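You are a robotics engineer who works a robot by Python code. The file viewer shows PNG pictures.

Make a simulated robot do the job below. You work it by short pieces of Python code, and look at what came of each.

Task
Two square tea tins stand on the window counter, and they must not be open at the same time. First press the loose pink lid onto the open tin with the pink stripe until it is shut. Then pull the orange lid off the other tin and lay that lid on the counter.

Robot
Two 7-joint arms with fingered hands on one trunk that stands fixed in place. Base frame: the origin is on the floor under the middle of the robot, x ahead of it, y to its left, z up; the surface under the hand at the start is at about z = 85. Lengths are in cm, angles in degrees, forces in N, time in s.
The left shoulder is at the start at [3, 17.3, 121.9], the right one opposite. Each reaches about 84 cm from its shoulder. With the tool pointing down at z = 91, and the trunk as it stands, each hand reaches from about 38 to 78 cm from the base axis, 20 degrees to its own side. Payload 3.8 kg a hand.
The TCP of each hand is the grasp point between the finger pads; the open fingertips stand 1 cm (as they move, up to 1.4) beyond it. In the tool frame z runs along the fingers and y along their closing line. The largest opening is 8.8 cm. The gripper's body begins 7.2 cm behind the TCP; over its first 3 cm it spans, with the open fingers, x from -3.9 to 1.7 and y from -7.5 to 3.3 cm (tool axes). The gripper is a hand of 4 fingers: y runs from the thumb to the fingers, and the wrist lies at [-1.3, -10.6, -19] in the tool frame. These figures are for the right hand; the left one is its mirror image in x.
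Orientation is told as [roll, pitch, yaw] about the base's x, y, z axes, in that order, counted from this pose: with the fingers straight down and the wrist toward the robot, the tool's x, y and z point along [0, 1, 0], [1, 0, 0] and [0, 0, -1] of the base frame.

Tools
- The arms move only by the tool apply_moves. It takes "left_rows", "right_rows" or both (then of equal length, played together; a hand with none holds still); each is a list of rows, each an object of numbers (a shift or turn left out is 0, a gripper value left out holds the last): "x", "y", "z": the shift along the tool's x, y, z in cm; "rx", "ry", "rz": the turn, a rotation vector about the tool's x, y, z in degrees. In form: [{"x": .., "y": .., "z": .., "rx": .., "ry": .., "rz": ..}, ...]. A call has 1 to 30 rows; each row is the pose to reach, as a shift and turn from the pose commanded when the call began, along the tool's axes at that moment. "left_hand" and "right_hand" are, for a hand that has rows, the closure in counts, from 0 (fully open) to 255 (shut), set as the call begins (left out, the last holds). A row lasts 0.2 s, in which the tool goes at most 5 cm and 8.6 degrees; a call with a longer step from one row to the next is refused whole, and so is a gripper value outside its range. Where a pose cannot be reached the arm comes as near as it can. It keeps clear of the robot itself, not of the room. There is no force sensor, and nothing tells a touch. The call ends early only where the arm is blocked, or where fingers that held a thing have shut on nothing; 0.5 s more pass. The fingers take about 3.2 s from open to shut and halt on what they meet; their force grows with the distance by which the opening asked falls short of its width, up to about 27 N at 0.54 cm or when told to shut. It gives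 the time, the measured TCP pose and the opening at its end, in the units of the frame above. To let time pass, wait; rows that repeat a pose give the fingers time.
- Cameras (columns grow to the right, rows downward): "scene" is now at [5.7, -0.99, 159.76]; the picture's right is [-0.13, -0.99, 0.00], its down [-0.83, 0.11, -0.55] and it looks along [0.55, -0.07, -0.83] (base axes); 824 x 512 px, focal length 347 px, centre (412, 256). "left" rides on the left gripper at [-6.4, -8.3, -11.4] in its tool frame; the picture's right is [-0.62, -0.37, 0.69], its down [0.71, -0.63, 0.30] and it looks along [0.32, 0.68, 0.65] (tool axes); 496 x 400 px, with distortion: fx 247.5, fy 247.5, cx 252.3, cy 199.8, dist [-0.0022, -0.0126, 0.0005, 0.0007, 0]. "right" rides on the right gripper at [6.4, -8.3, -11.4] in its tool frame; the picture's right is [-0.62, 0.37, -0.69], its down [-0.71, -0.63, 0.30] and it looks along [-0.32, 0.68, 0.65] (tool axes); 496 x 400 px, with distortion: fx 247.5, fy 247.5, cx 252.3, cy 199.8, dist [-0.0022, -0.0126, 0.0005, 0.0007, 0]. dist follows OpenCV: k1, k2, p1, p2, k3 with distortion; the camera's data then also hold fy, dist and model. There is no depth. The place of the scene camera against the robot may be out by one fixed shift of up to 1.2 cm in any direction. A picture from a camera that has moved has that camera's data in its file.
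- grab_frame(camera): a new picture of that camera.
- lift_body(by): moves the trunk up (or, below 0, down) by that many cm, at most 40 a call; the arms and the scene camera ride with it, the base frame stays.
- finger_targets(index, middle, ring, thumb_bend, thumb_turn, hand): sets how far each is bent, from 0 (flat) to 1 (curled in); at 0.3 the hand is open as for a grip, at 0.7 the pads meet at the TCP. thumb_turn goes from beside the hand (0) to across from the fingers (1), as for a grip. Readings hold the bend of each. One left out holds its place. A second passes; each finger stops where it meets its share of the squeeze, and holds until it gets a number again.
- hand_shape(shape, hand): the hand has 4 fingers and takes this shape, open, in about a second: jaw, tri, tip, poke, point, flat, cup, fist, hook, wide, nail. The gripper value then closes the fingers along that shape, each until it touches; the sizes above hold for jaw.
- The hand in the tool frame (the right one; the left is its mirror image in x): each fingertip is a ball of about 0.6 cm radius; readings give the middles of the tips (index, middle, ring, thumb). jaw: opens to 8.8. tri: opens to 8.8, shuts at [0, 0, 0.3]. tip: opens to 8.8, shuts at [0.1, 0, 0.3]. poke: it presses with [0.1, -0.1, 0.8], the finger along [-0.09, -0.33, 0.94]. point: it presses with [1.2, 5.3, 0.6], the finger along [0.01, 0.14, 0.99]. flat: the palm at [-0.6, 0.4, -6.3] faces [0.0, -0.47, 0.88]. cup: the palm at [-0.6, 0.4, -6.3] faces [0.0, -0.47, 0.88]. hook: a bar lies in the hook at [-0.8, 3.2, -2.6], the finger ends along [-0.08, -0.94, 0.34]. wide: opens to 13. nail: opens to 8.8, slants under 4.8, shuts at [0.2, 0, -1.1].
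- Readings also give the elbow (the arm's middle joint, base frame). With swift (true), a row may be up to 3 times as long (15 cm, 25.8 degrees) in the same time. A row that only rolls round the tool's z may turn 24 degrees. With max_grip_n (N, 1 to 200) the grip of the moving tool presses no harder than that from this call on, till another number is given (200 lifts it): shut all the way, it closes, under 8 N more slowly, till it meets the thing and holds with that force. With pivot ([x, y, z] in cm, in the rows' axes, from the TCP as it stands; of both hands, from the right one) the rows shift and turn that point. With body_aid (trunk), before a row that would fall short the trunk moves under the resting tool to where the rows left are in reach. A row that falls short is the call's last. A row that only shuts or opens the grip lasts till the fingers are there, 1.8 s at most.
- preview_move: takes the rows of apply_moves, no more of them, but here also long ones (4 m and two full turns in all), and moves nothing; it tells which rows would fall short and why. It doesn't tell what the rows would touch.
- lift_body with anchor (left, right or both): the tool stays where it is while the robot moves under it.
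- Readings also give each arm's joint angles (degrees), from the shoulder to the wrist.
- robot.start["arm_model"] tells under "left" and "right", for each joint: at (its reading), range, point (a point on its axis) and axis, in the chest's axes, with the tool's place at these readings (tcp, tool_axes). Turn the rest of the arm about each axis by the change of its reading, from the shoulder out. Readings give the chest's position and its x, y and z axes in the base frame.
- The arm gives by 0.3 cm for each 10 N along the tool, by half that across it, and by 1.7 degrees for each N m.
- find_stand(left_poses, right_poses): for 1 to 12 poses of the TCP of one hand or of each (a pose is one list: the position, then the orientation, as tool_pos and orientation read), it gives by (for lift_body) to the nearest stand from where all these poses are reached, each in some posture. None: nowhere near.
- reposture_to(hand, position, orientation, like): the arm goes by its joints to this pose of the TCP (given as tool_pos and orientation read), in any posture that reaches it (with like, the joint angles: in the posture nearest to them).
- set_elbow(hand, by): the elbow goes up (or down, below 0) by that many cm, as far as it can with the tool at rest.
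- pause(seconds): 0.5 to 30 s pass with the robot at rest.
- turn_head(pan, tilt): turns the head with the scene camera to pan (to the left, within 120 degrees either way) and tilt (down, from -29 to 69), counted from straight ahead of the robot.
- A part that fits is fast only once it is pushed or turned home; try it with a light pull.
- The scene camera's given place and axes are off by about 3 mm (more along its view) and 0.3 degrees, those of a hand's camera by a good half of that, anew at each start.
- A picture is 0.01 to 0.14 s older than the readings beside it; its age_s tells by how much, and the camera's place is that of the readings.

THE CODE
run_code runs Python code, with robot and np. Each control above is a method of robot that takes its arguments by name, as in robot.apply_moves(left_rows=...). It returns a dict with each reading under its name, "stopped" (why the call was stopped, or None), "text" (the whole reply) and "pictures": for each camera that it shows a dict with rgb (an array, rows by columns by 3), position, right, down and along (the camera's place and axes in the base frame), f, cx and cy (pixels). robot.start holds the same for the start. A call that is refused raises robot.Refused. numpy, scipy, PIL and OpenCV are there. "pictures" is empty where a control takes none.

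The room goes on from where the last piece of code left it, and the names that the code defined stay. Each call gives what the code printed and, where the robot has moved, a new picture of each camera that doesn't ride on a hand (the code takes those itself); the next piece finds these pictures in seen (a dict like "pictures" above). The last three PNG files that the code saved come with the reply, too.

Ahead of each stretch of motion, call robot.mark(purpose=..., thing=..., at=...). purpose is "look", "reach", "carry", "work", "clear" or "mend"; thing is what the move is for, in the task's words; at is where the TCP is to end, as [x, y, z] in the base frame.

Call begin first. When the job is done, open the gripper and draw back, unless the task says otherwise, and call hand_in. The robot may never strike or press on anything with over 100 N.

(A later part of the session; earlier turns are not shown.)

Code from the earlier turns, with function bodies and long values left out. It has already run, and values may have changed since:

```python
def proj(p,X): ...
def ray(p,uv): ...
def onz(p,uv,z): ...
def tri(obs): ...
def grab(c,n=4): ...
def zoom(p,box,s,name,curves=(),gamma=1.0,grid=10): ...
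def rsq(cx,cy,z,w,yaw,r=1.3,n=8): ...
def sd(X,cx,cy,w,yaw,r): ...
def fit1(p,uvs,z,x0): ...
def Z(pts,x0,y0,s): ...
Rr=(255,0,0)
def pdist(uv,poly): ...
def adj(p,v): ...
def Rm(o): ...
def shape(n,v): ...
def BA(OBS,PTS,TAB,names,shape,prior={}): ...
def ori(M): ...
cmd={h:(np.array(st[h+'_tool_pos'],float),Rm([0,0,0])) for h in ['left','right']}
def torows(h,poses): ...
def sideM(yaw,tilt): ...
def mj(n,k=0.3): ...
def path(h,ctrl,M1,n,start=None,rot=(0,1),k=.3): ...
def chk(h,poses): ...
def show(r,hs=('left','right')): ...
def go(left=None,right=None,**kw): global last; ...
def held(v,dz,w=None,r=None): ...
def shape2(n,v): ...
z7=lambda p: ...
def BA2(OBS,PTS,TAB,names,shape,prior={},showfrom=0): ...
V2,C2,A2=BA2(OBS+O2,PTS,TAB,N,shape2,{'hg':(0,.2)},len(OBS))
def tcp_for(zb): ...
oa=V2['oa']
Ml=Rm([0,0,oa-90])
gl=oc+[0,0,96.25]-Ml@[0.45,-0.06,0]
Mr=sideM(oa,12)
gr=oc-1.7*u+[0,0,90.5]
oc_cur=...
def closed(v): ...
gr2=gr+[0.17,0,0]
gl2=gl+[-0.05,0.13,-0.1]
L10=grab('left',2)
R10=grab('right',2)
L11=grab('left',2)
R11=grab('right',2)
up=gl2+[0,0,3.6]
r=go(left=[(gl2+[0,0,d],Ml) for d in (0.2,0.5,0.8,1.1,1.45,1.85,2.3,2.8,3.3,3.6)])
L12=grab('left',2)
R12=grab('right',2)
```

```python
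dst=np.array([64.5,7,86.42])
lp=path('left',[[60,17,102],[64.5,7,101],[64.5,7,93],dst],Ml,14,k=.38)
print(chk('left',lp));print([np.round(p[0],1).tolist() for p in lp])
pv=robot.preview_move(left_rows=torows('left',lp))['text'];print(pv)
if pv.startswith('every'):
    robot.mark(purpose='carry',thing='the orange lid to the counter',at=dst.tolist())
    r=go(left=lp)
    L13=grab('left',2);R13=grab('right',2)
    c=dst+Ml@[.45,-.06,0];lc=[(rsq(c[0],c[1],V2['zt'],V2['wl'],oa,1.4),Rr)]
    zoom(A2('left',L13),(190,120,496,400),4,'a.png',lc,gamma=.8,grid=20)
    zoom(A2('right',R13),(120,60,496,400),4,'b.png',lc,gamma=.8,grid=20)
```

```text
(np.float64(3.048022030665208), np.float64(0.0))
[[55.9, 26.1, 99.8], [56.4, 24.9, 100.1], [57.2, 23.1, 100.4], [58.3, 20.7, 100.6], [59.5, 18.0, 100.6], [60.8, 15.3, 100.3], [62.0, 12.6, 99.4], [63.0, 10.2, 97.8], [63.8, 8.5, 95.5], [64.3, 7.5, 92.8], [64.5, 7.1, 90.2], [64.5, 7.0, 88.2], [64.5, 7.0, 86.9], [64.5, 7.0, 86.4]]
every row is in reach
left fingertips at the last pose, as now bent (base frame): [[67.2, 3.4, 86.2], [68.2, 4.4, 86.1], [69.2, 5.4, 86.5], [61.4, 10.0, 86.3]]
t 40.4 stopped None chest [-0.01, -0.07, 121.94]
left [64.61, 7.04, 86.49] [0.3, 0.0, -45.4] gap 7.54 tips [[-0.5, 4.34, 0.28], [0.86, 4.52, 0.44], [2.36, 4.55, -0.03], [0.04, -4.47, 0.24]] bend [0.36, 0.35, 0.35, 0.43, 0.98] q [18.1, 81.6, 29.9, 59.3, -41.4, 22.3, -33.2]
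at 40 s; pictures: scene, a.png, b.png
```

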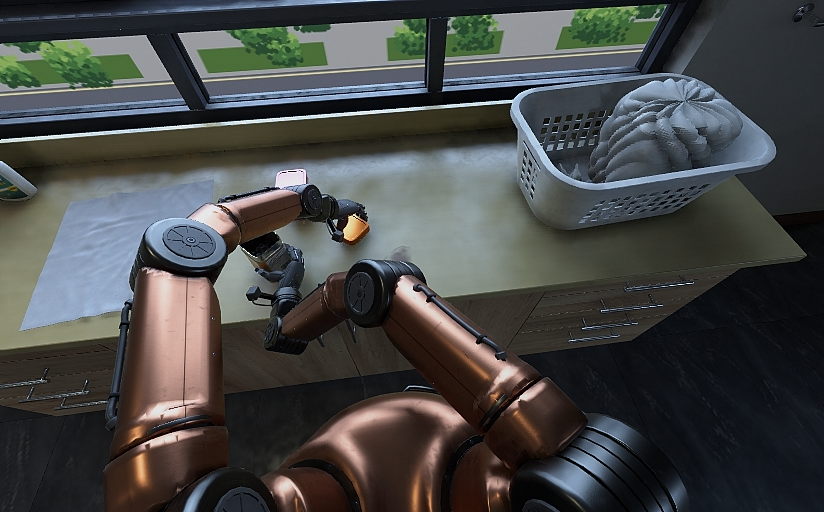

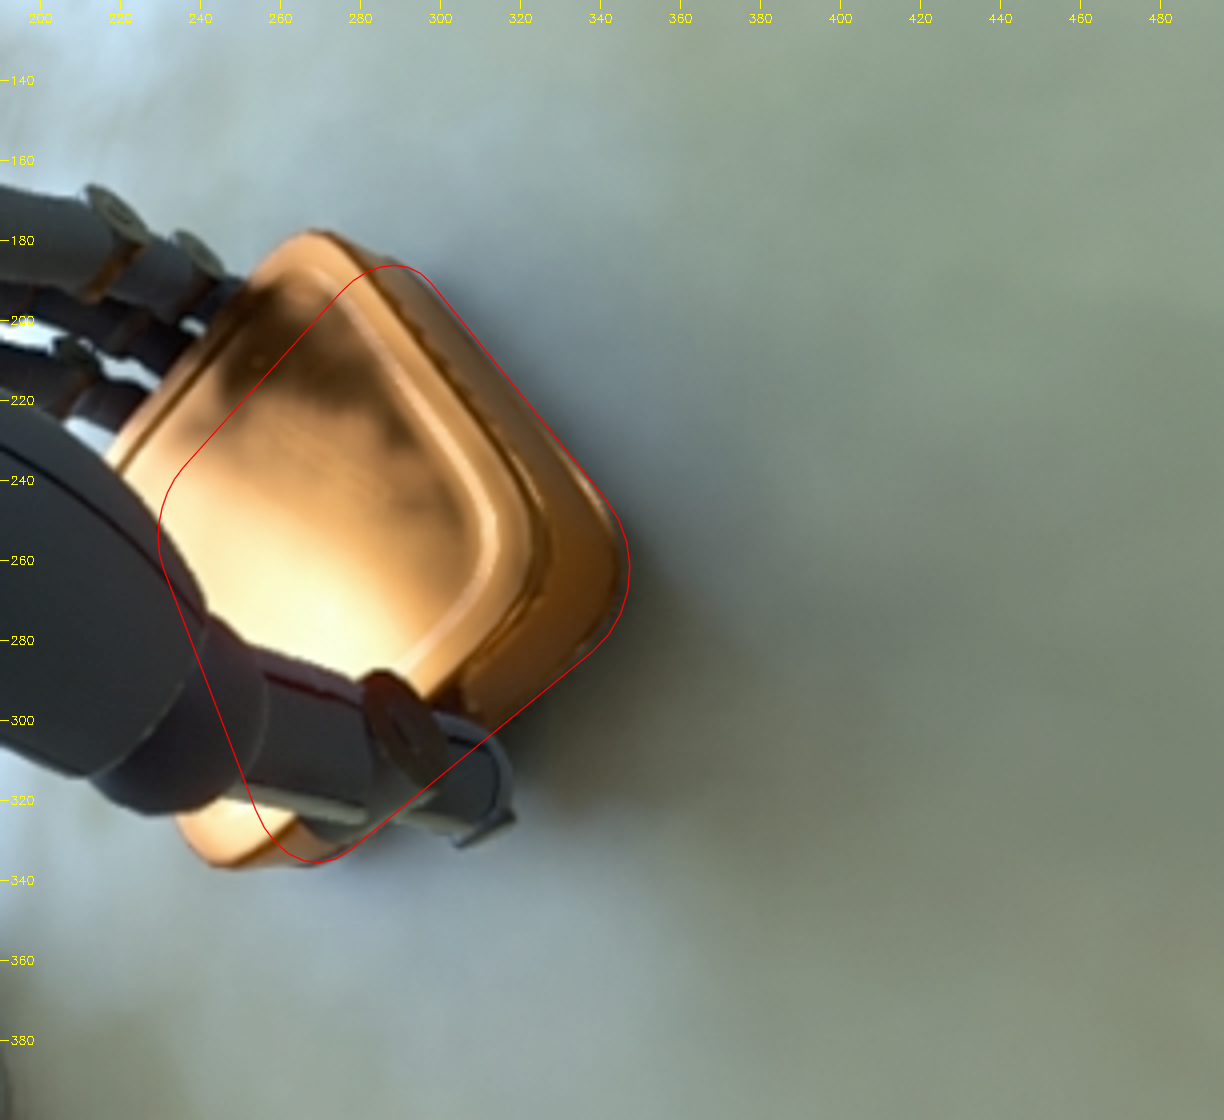

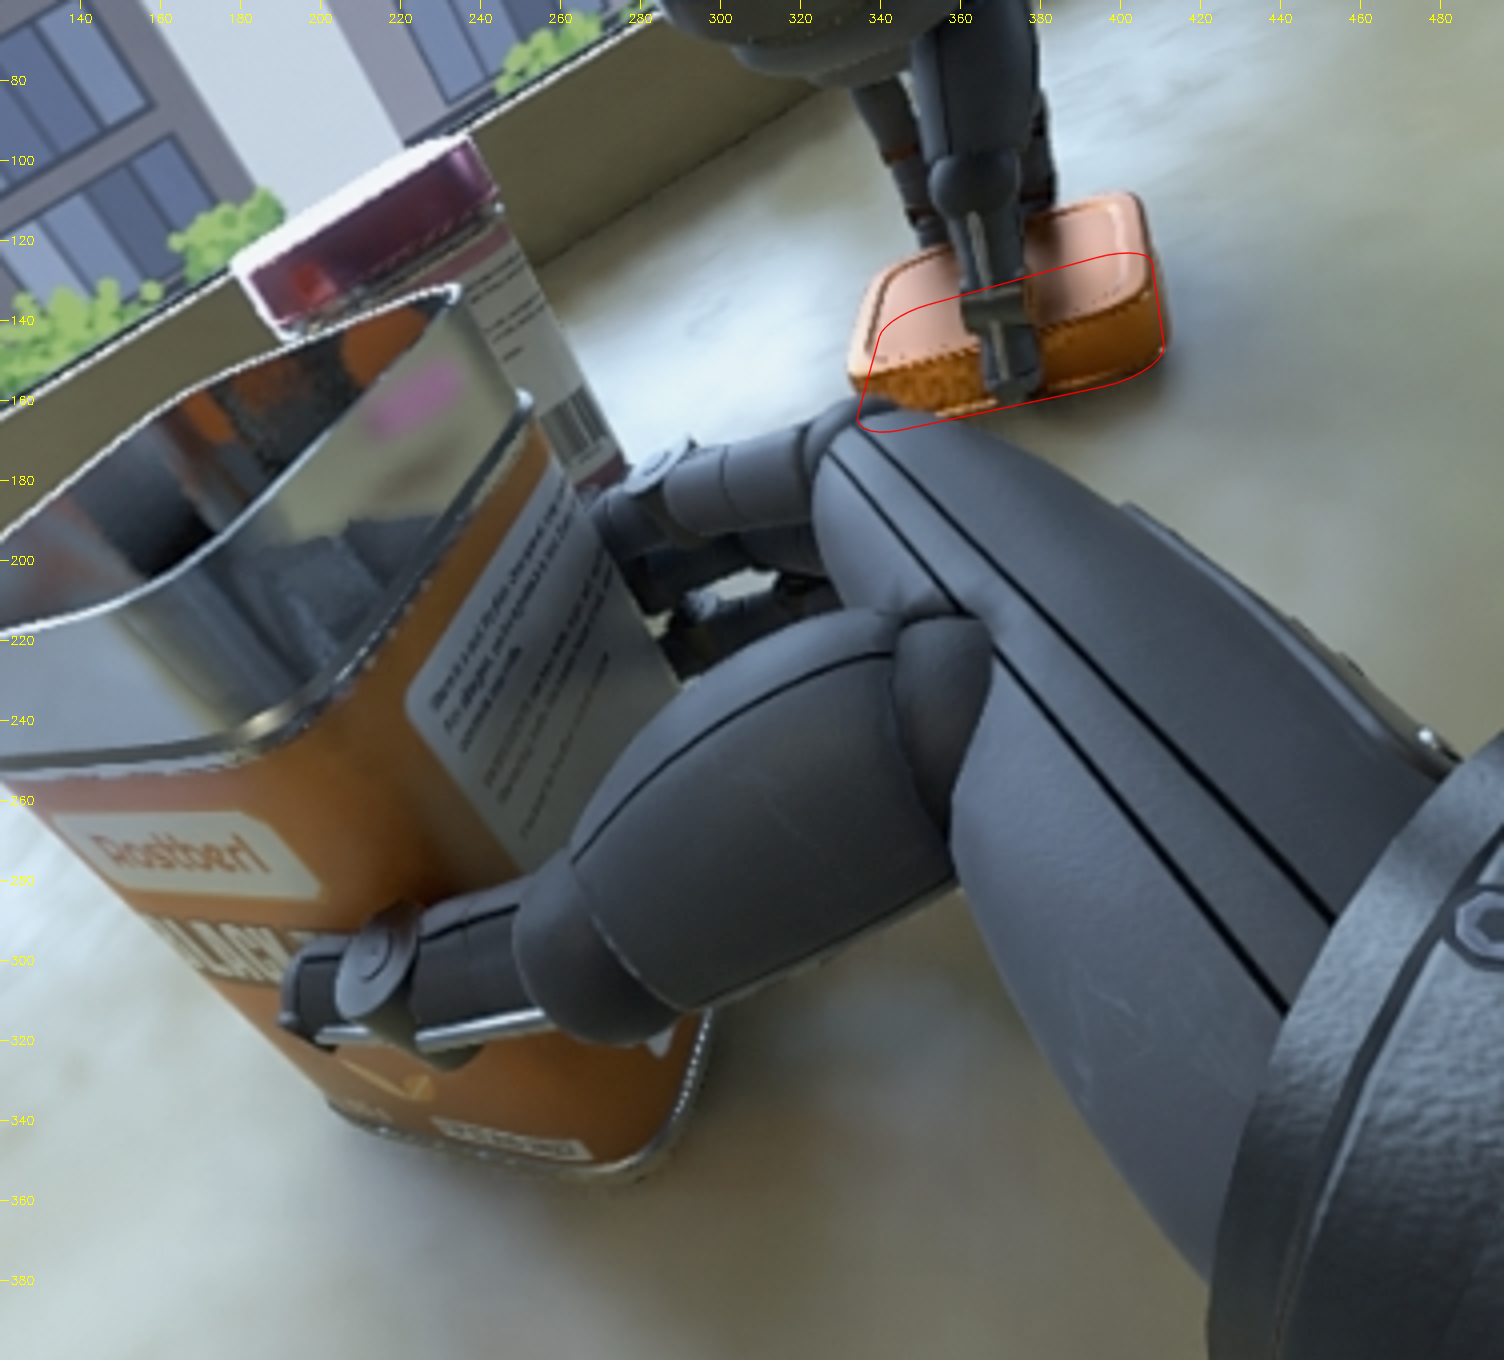

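```python
le=np.array([62,8,105.]);re=np.array([46.5,13.5,97.])
lp=path('left',[dst+[0,0,11],le],Ml,10)
rp=path('right',[gr2-8*Mr[:,2],gr2-11*Mr[:,2],re],Mr,10)
pv=robot.preview_move(left_rows=torows('left',lp),right_rows=torows('right',rp))['text'];print(pv)
if pv.startswith('every'):
    robot.mark(purpose='clear',thing='the orange lid and its tin',at=le.tolist())
    r=go(left=[cmd['left']],right=[cmd['right']],left_hand=0,right_hand=0)
    if min(r[h+'_fingertips'][0][1]-r[h+'_fingertips'][3][1] for h in ('left','right'))>9.3:
        r=go(left=lp,right=rp)
    S14=grab('scene',2);R14=grab('right',2);L14=grab('left',2)
    fc=closed(V2)+oc_cur[2:]+lc
    zoom(A2('scene',S14),(200,130,440,320),6,'a.png',gamma=.8,grid=20)
    zoom(A2('right',R14),(0,0,496,400),3,'b.png',fc,gamma=.8,grid=20)
    zoom(A2('left',L14),(0,0,496,400),2,'c.png',gamma=.8,grid=0)
```

```text
every row is in reach
left fingertips at the last pose, as now bent (base frame): [[64.7, 4.4, 104.7], [65.8, 5.3, 104.6], [66.9, 6.4, 105.0], [59.0, 11.1, 104.8]]
right fingertips at the last pose, as now bent (base frame): [[49.4, 11.0, 97.4], [49.2, 10.8, 96.0], [48.7, 10.4, 94.7], [43.8, 16.6, 96.9]]
t 42.0 stopped None chest [-0.0, -0.06, 121.94]
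left [64.62, 7.04, 86.51] [0.3, 0.0, -45.4] gap 8.34 tips [[-0.58, 4.83, 0.17], [0.85, 4.89, 0.42], [2.29, 5.09, 0.03], [-0.06, -4.96, 0.11]] bend [0.32, 0.3, 0.3, 0.04, 0.97] q [18.1, 81.6, 29.9, 59.4, -41.4, 22.3, -33.1]
right [55.02, 25.53, 90.49] [77.9, -0.4, -45.6] gap 8.79 tips [[0.5, 5.04, 0.18], [-1.01, 4.99, 0.3], [-2.41, 4.95, -0.03], [-0.06, -4.9, -0.01]] bend [0.3, 0.3, 0.3, 0.3, 0.97] q [-23.6, 107.1, 21.8, 63.9, 17.3, -77.0, 39.6]
t 44.6 stopped None chest [-0.0, -0.07, 121.94]
left [62.05, 7.99, 104.96] [0.3, 0.0, -45.4] gap 8.34 tips [[-0.58, 4.83, 0.17], [0.85, 4.89, 0.42], [2.29, 5.09, 0.03], [-0.06, -4.96, 0.11]] bend [0.32, 0.3, 0.29, 0.01, 0.97] q [16.6, 54.8, 31.3, 78.5, -35.7, 29.3, -24.9]
right [46.56, 13.51, 97.02] [77.9, -0.3, -45.6] gap 8.79 tips [[0.5, 5.04, 0.18], [-1.01, 4.99, 0.3], [-2.41, 4.95, -0.03], [-0.06, -4.9, -0.01]] bend [0.3, 0.3, 0.3, 0.3, 0.97] q [-13.6, 87.1, 18.5, 112.3, 14.7, -101.7, 48.7]
at 45 s; pictures: scene, a.png, b.png, c.png
```

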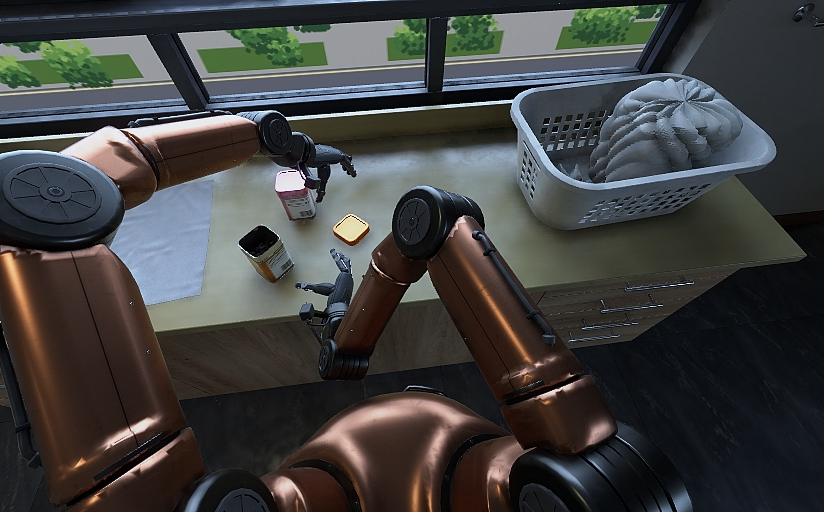

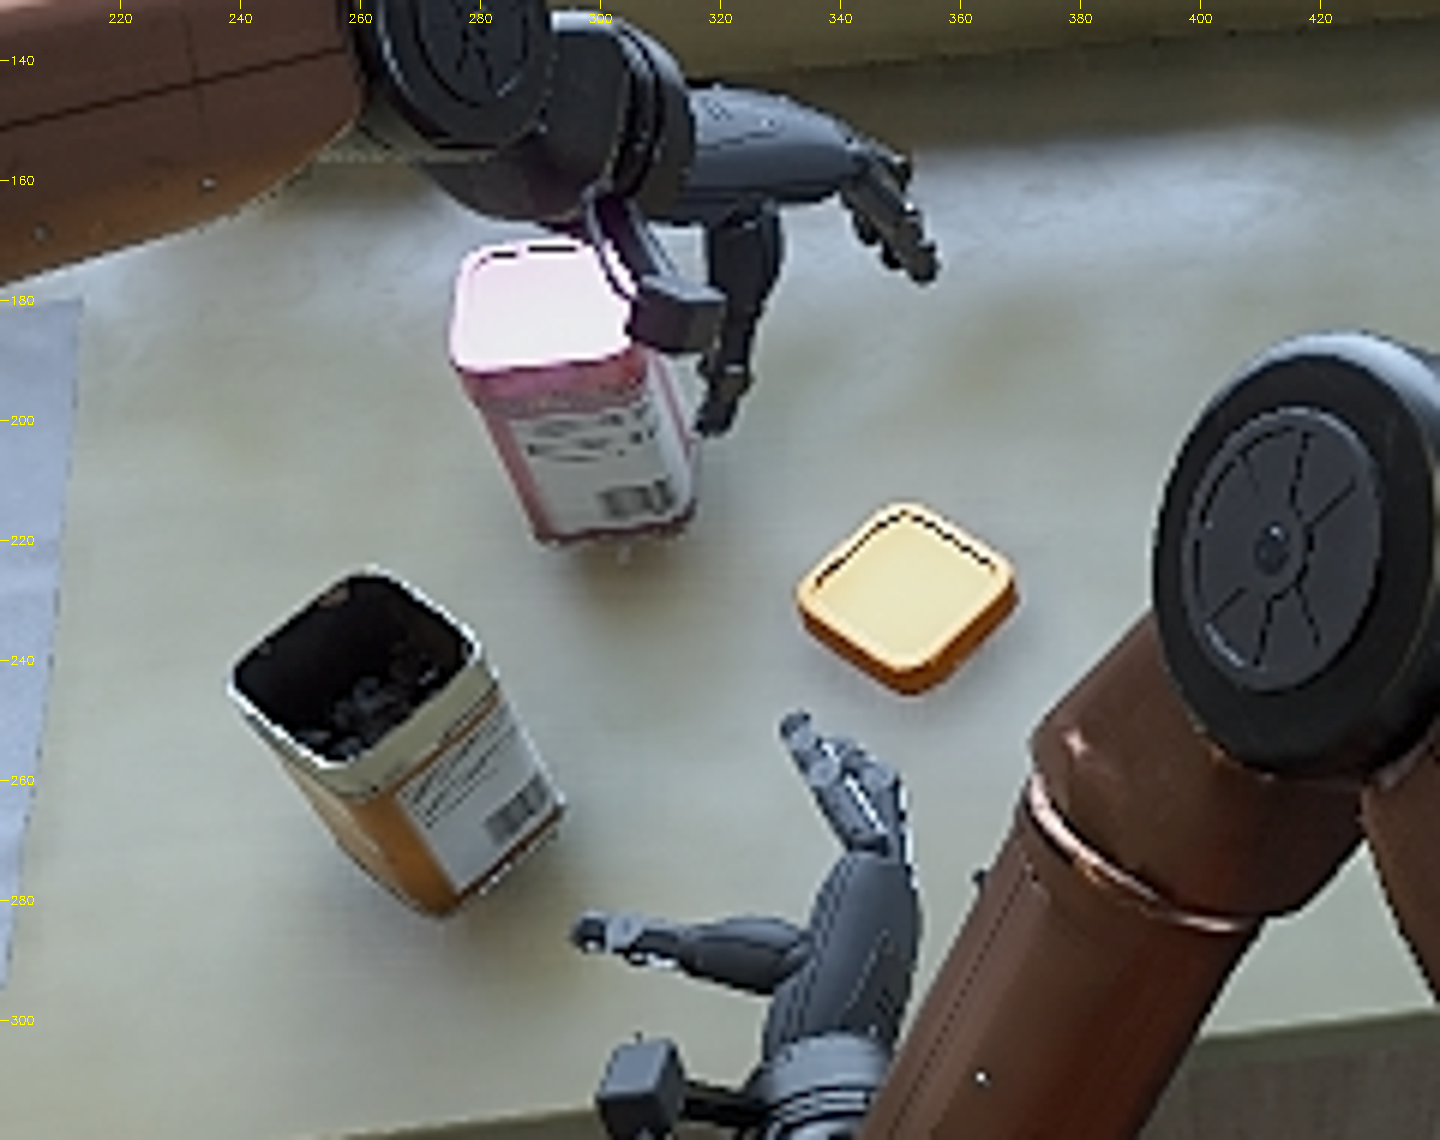

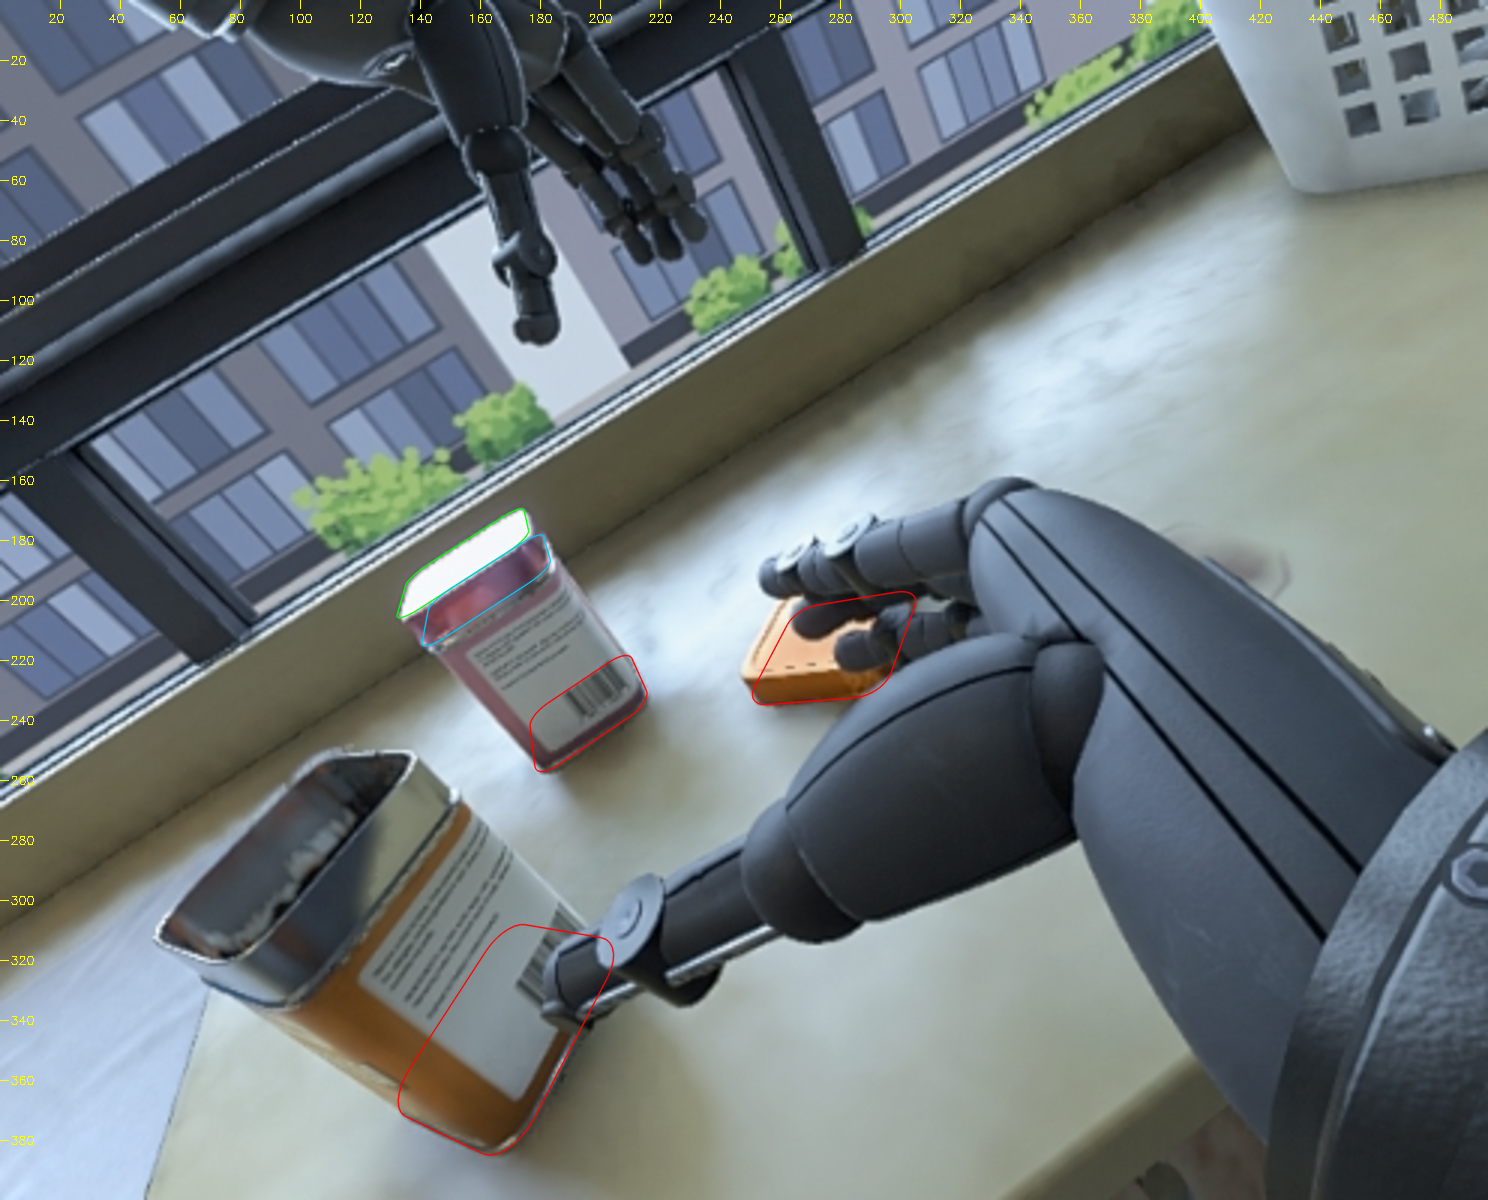

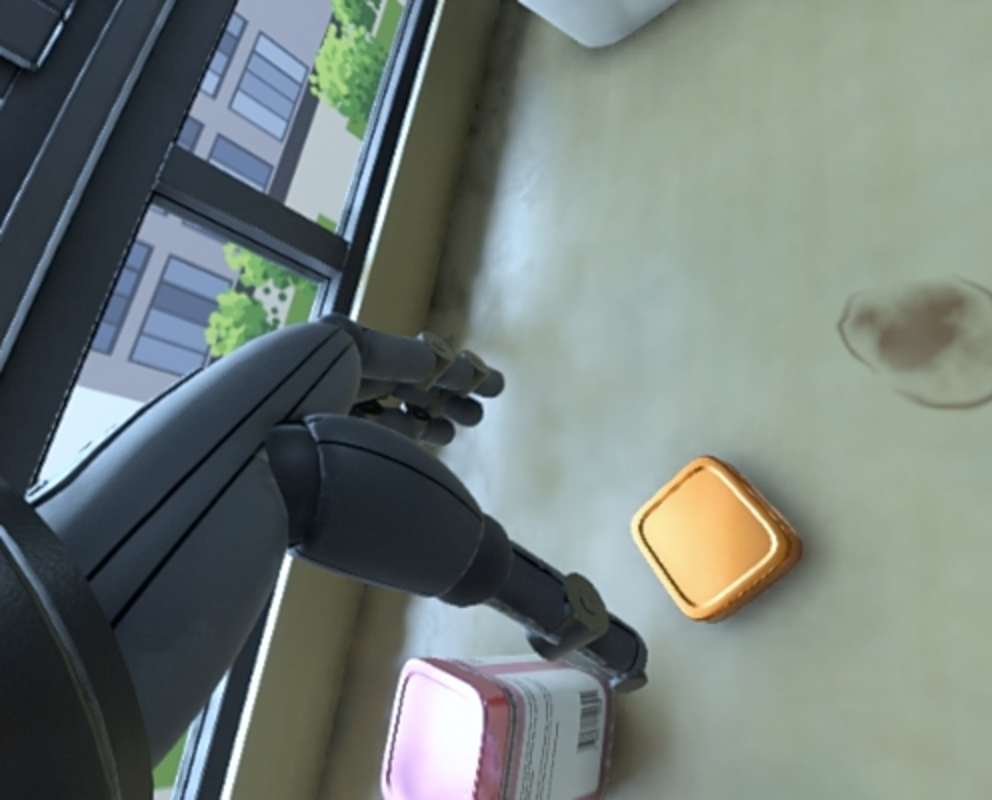

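Request:
hand_in()

```text
Handed in.
```

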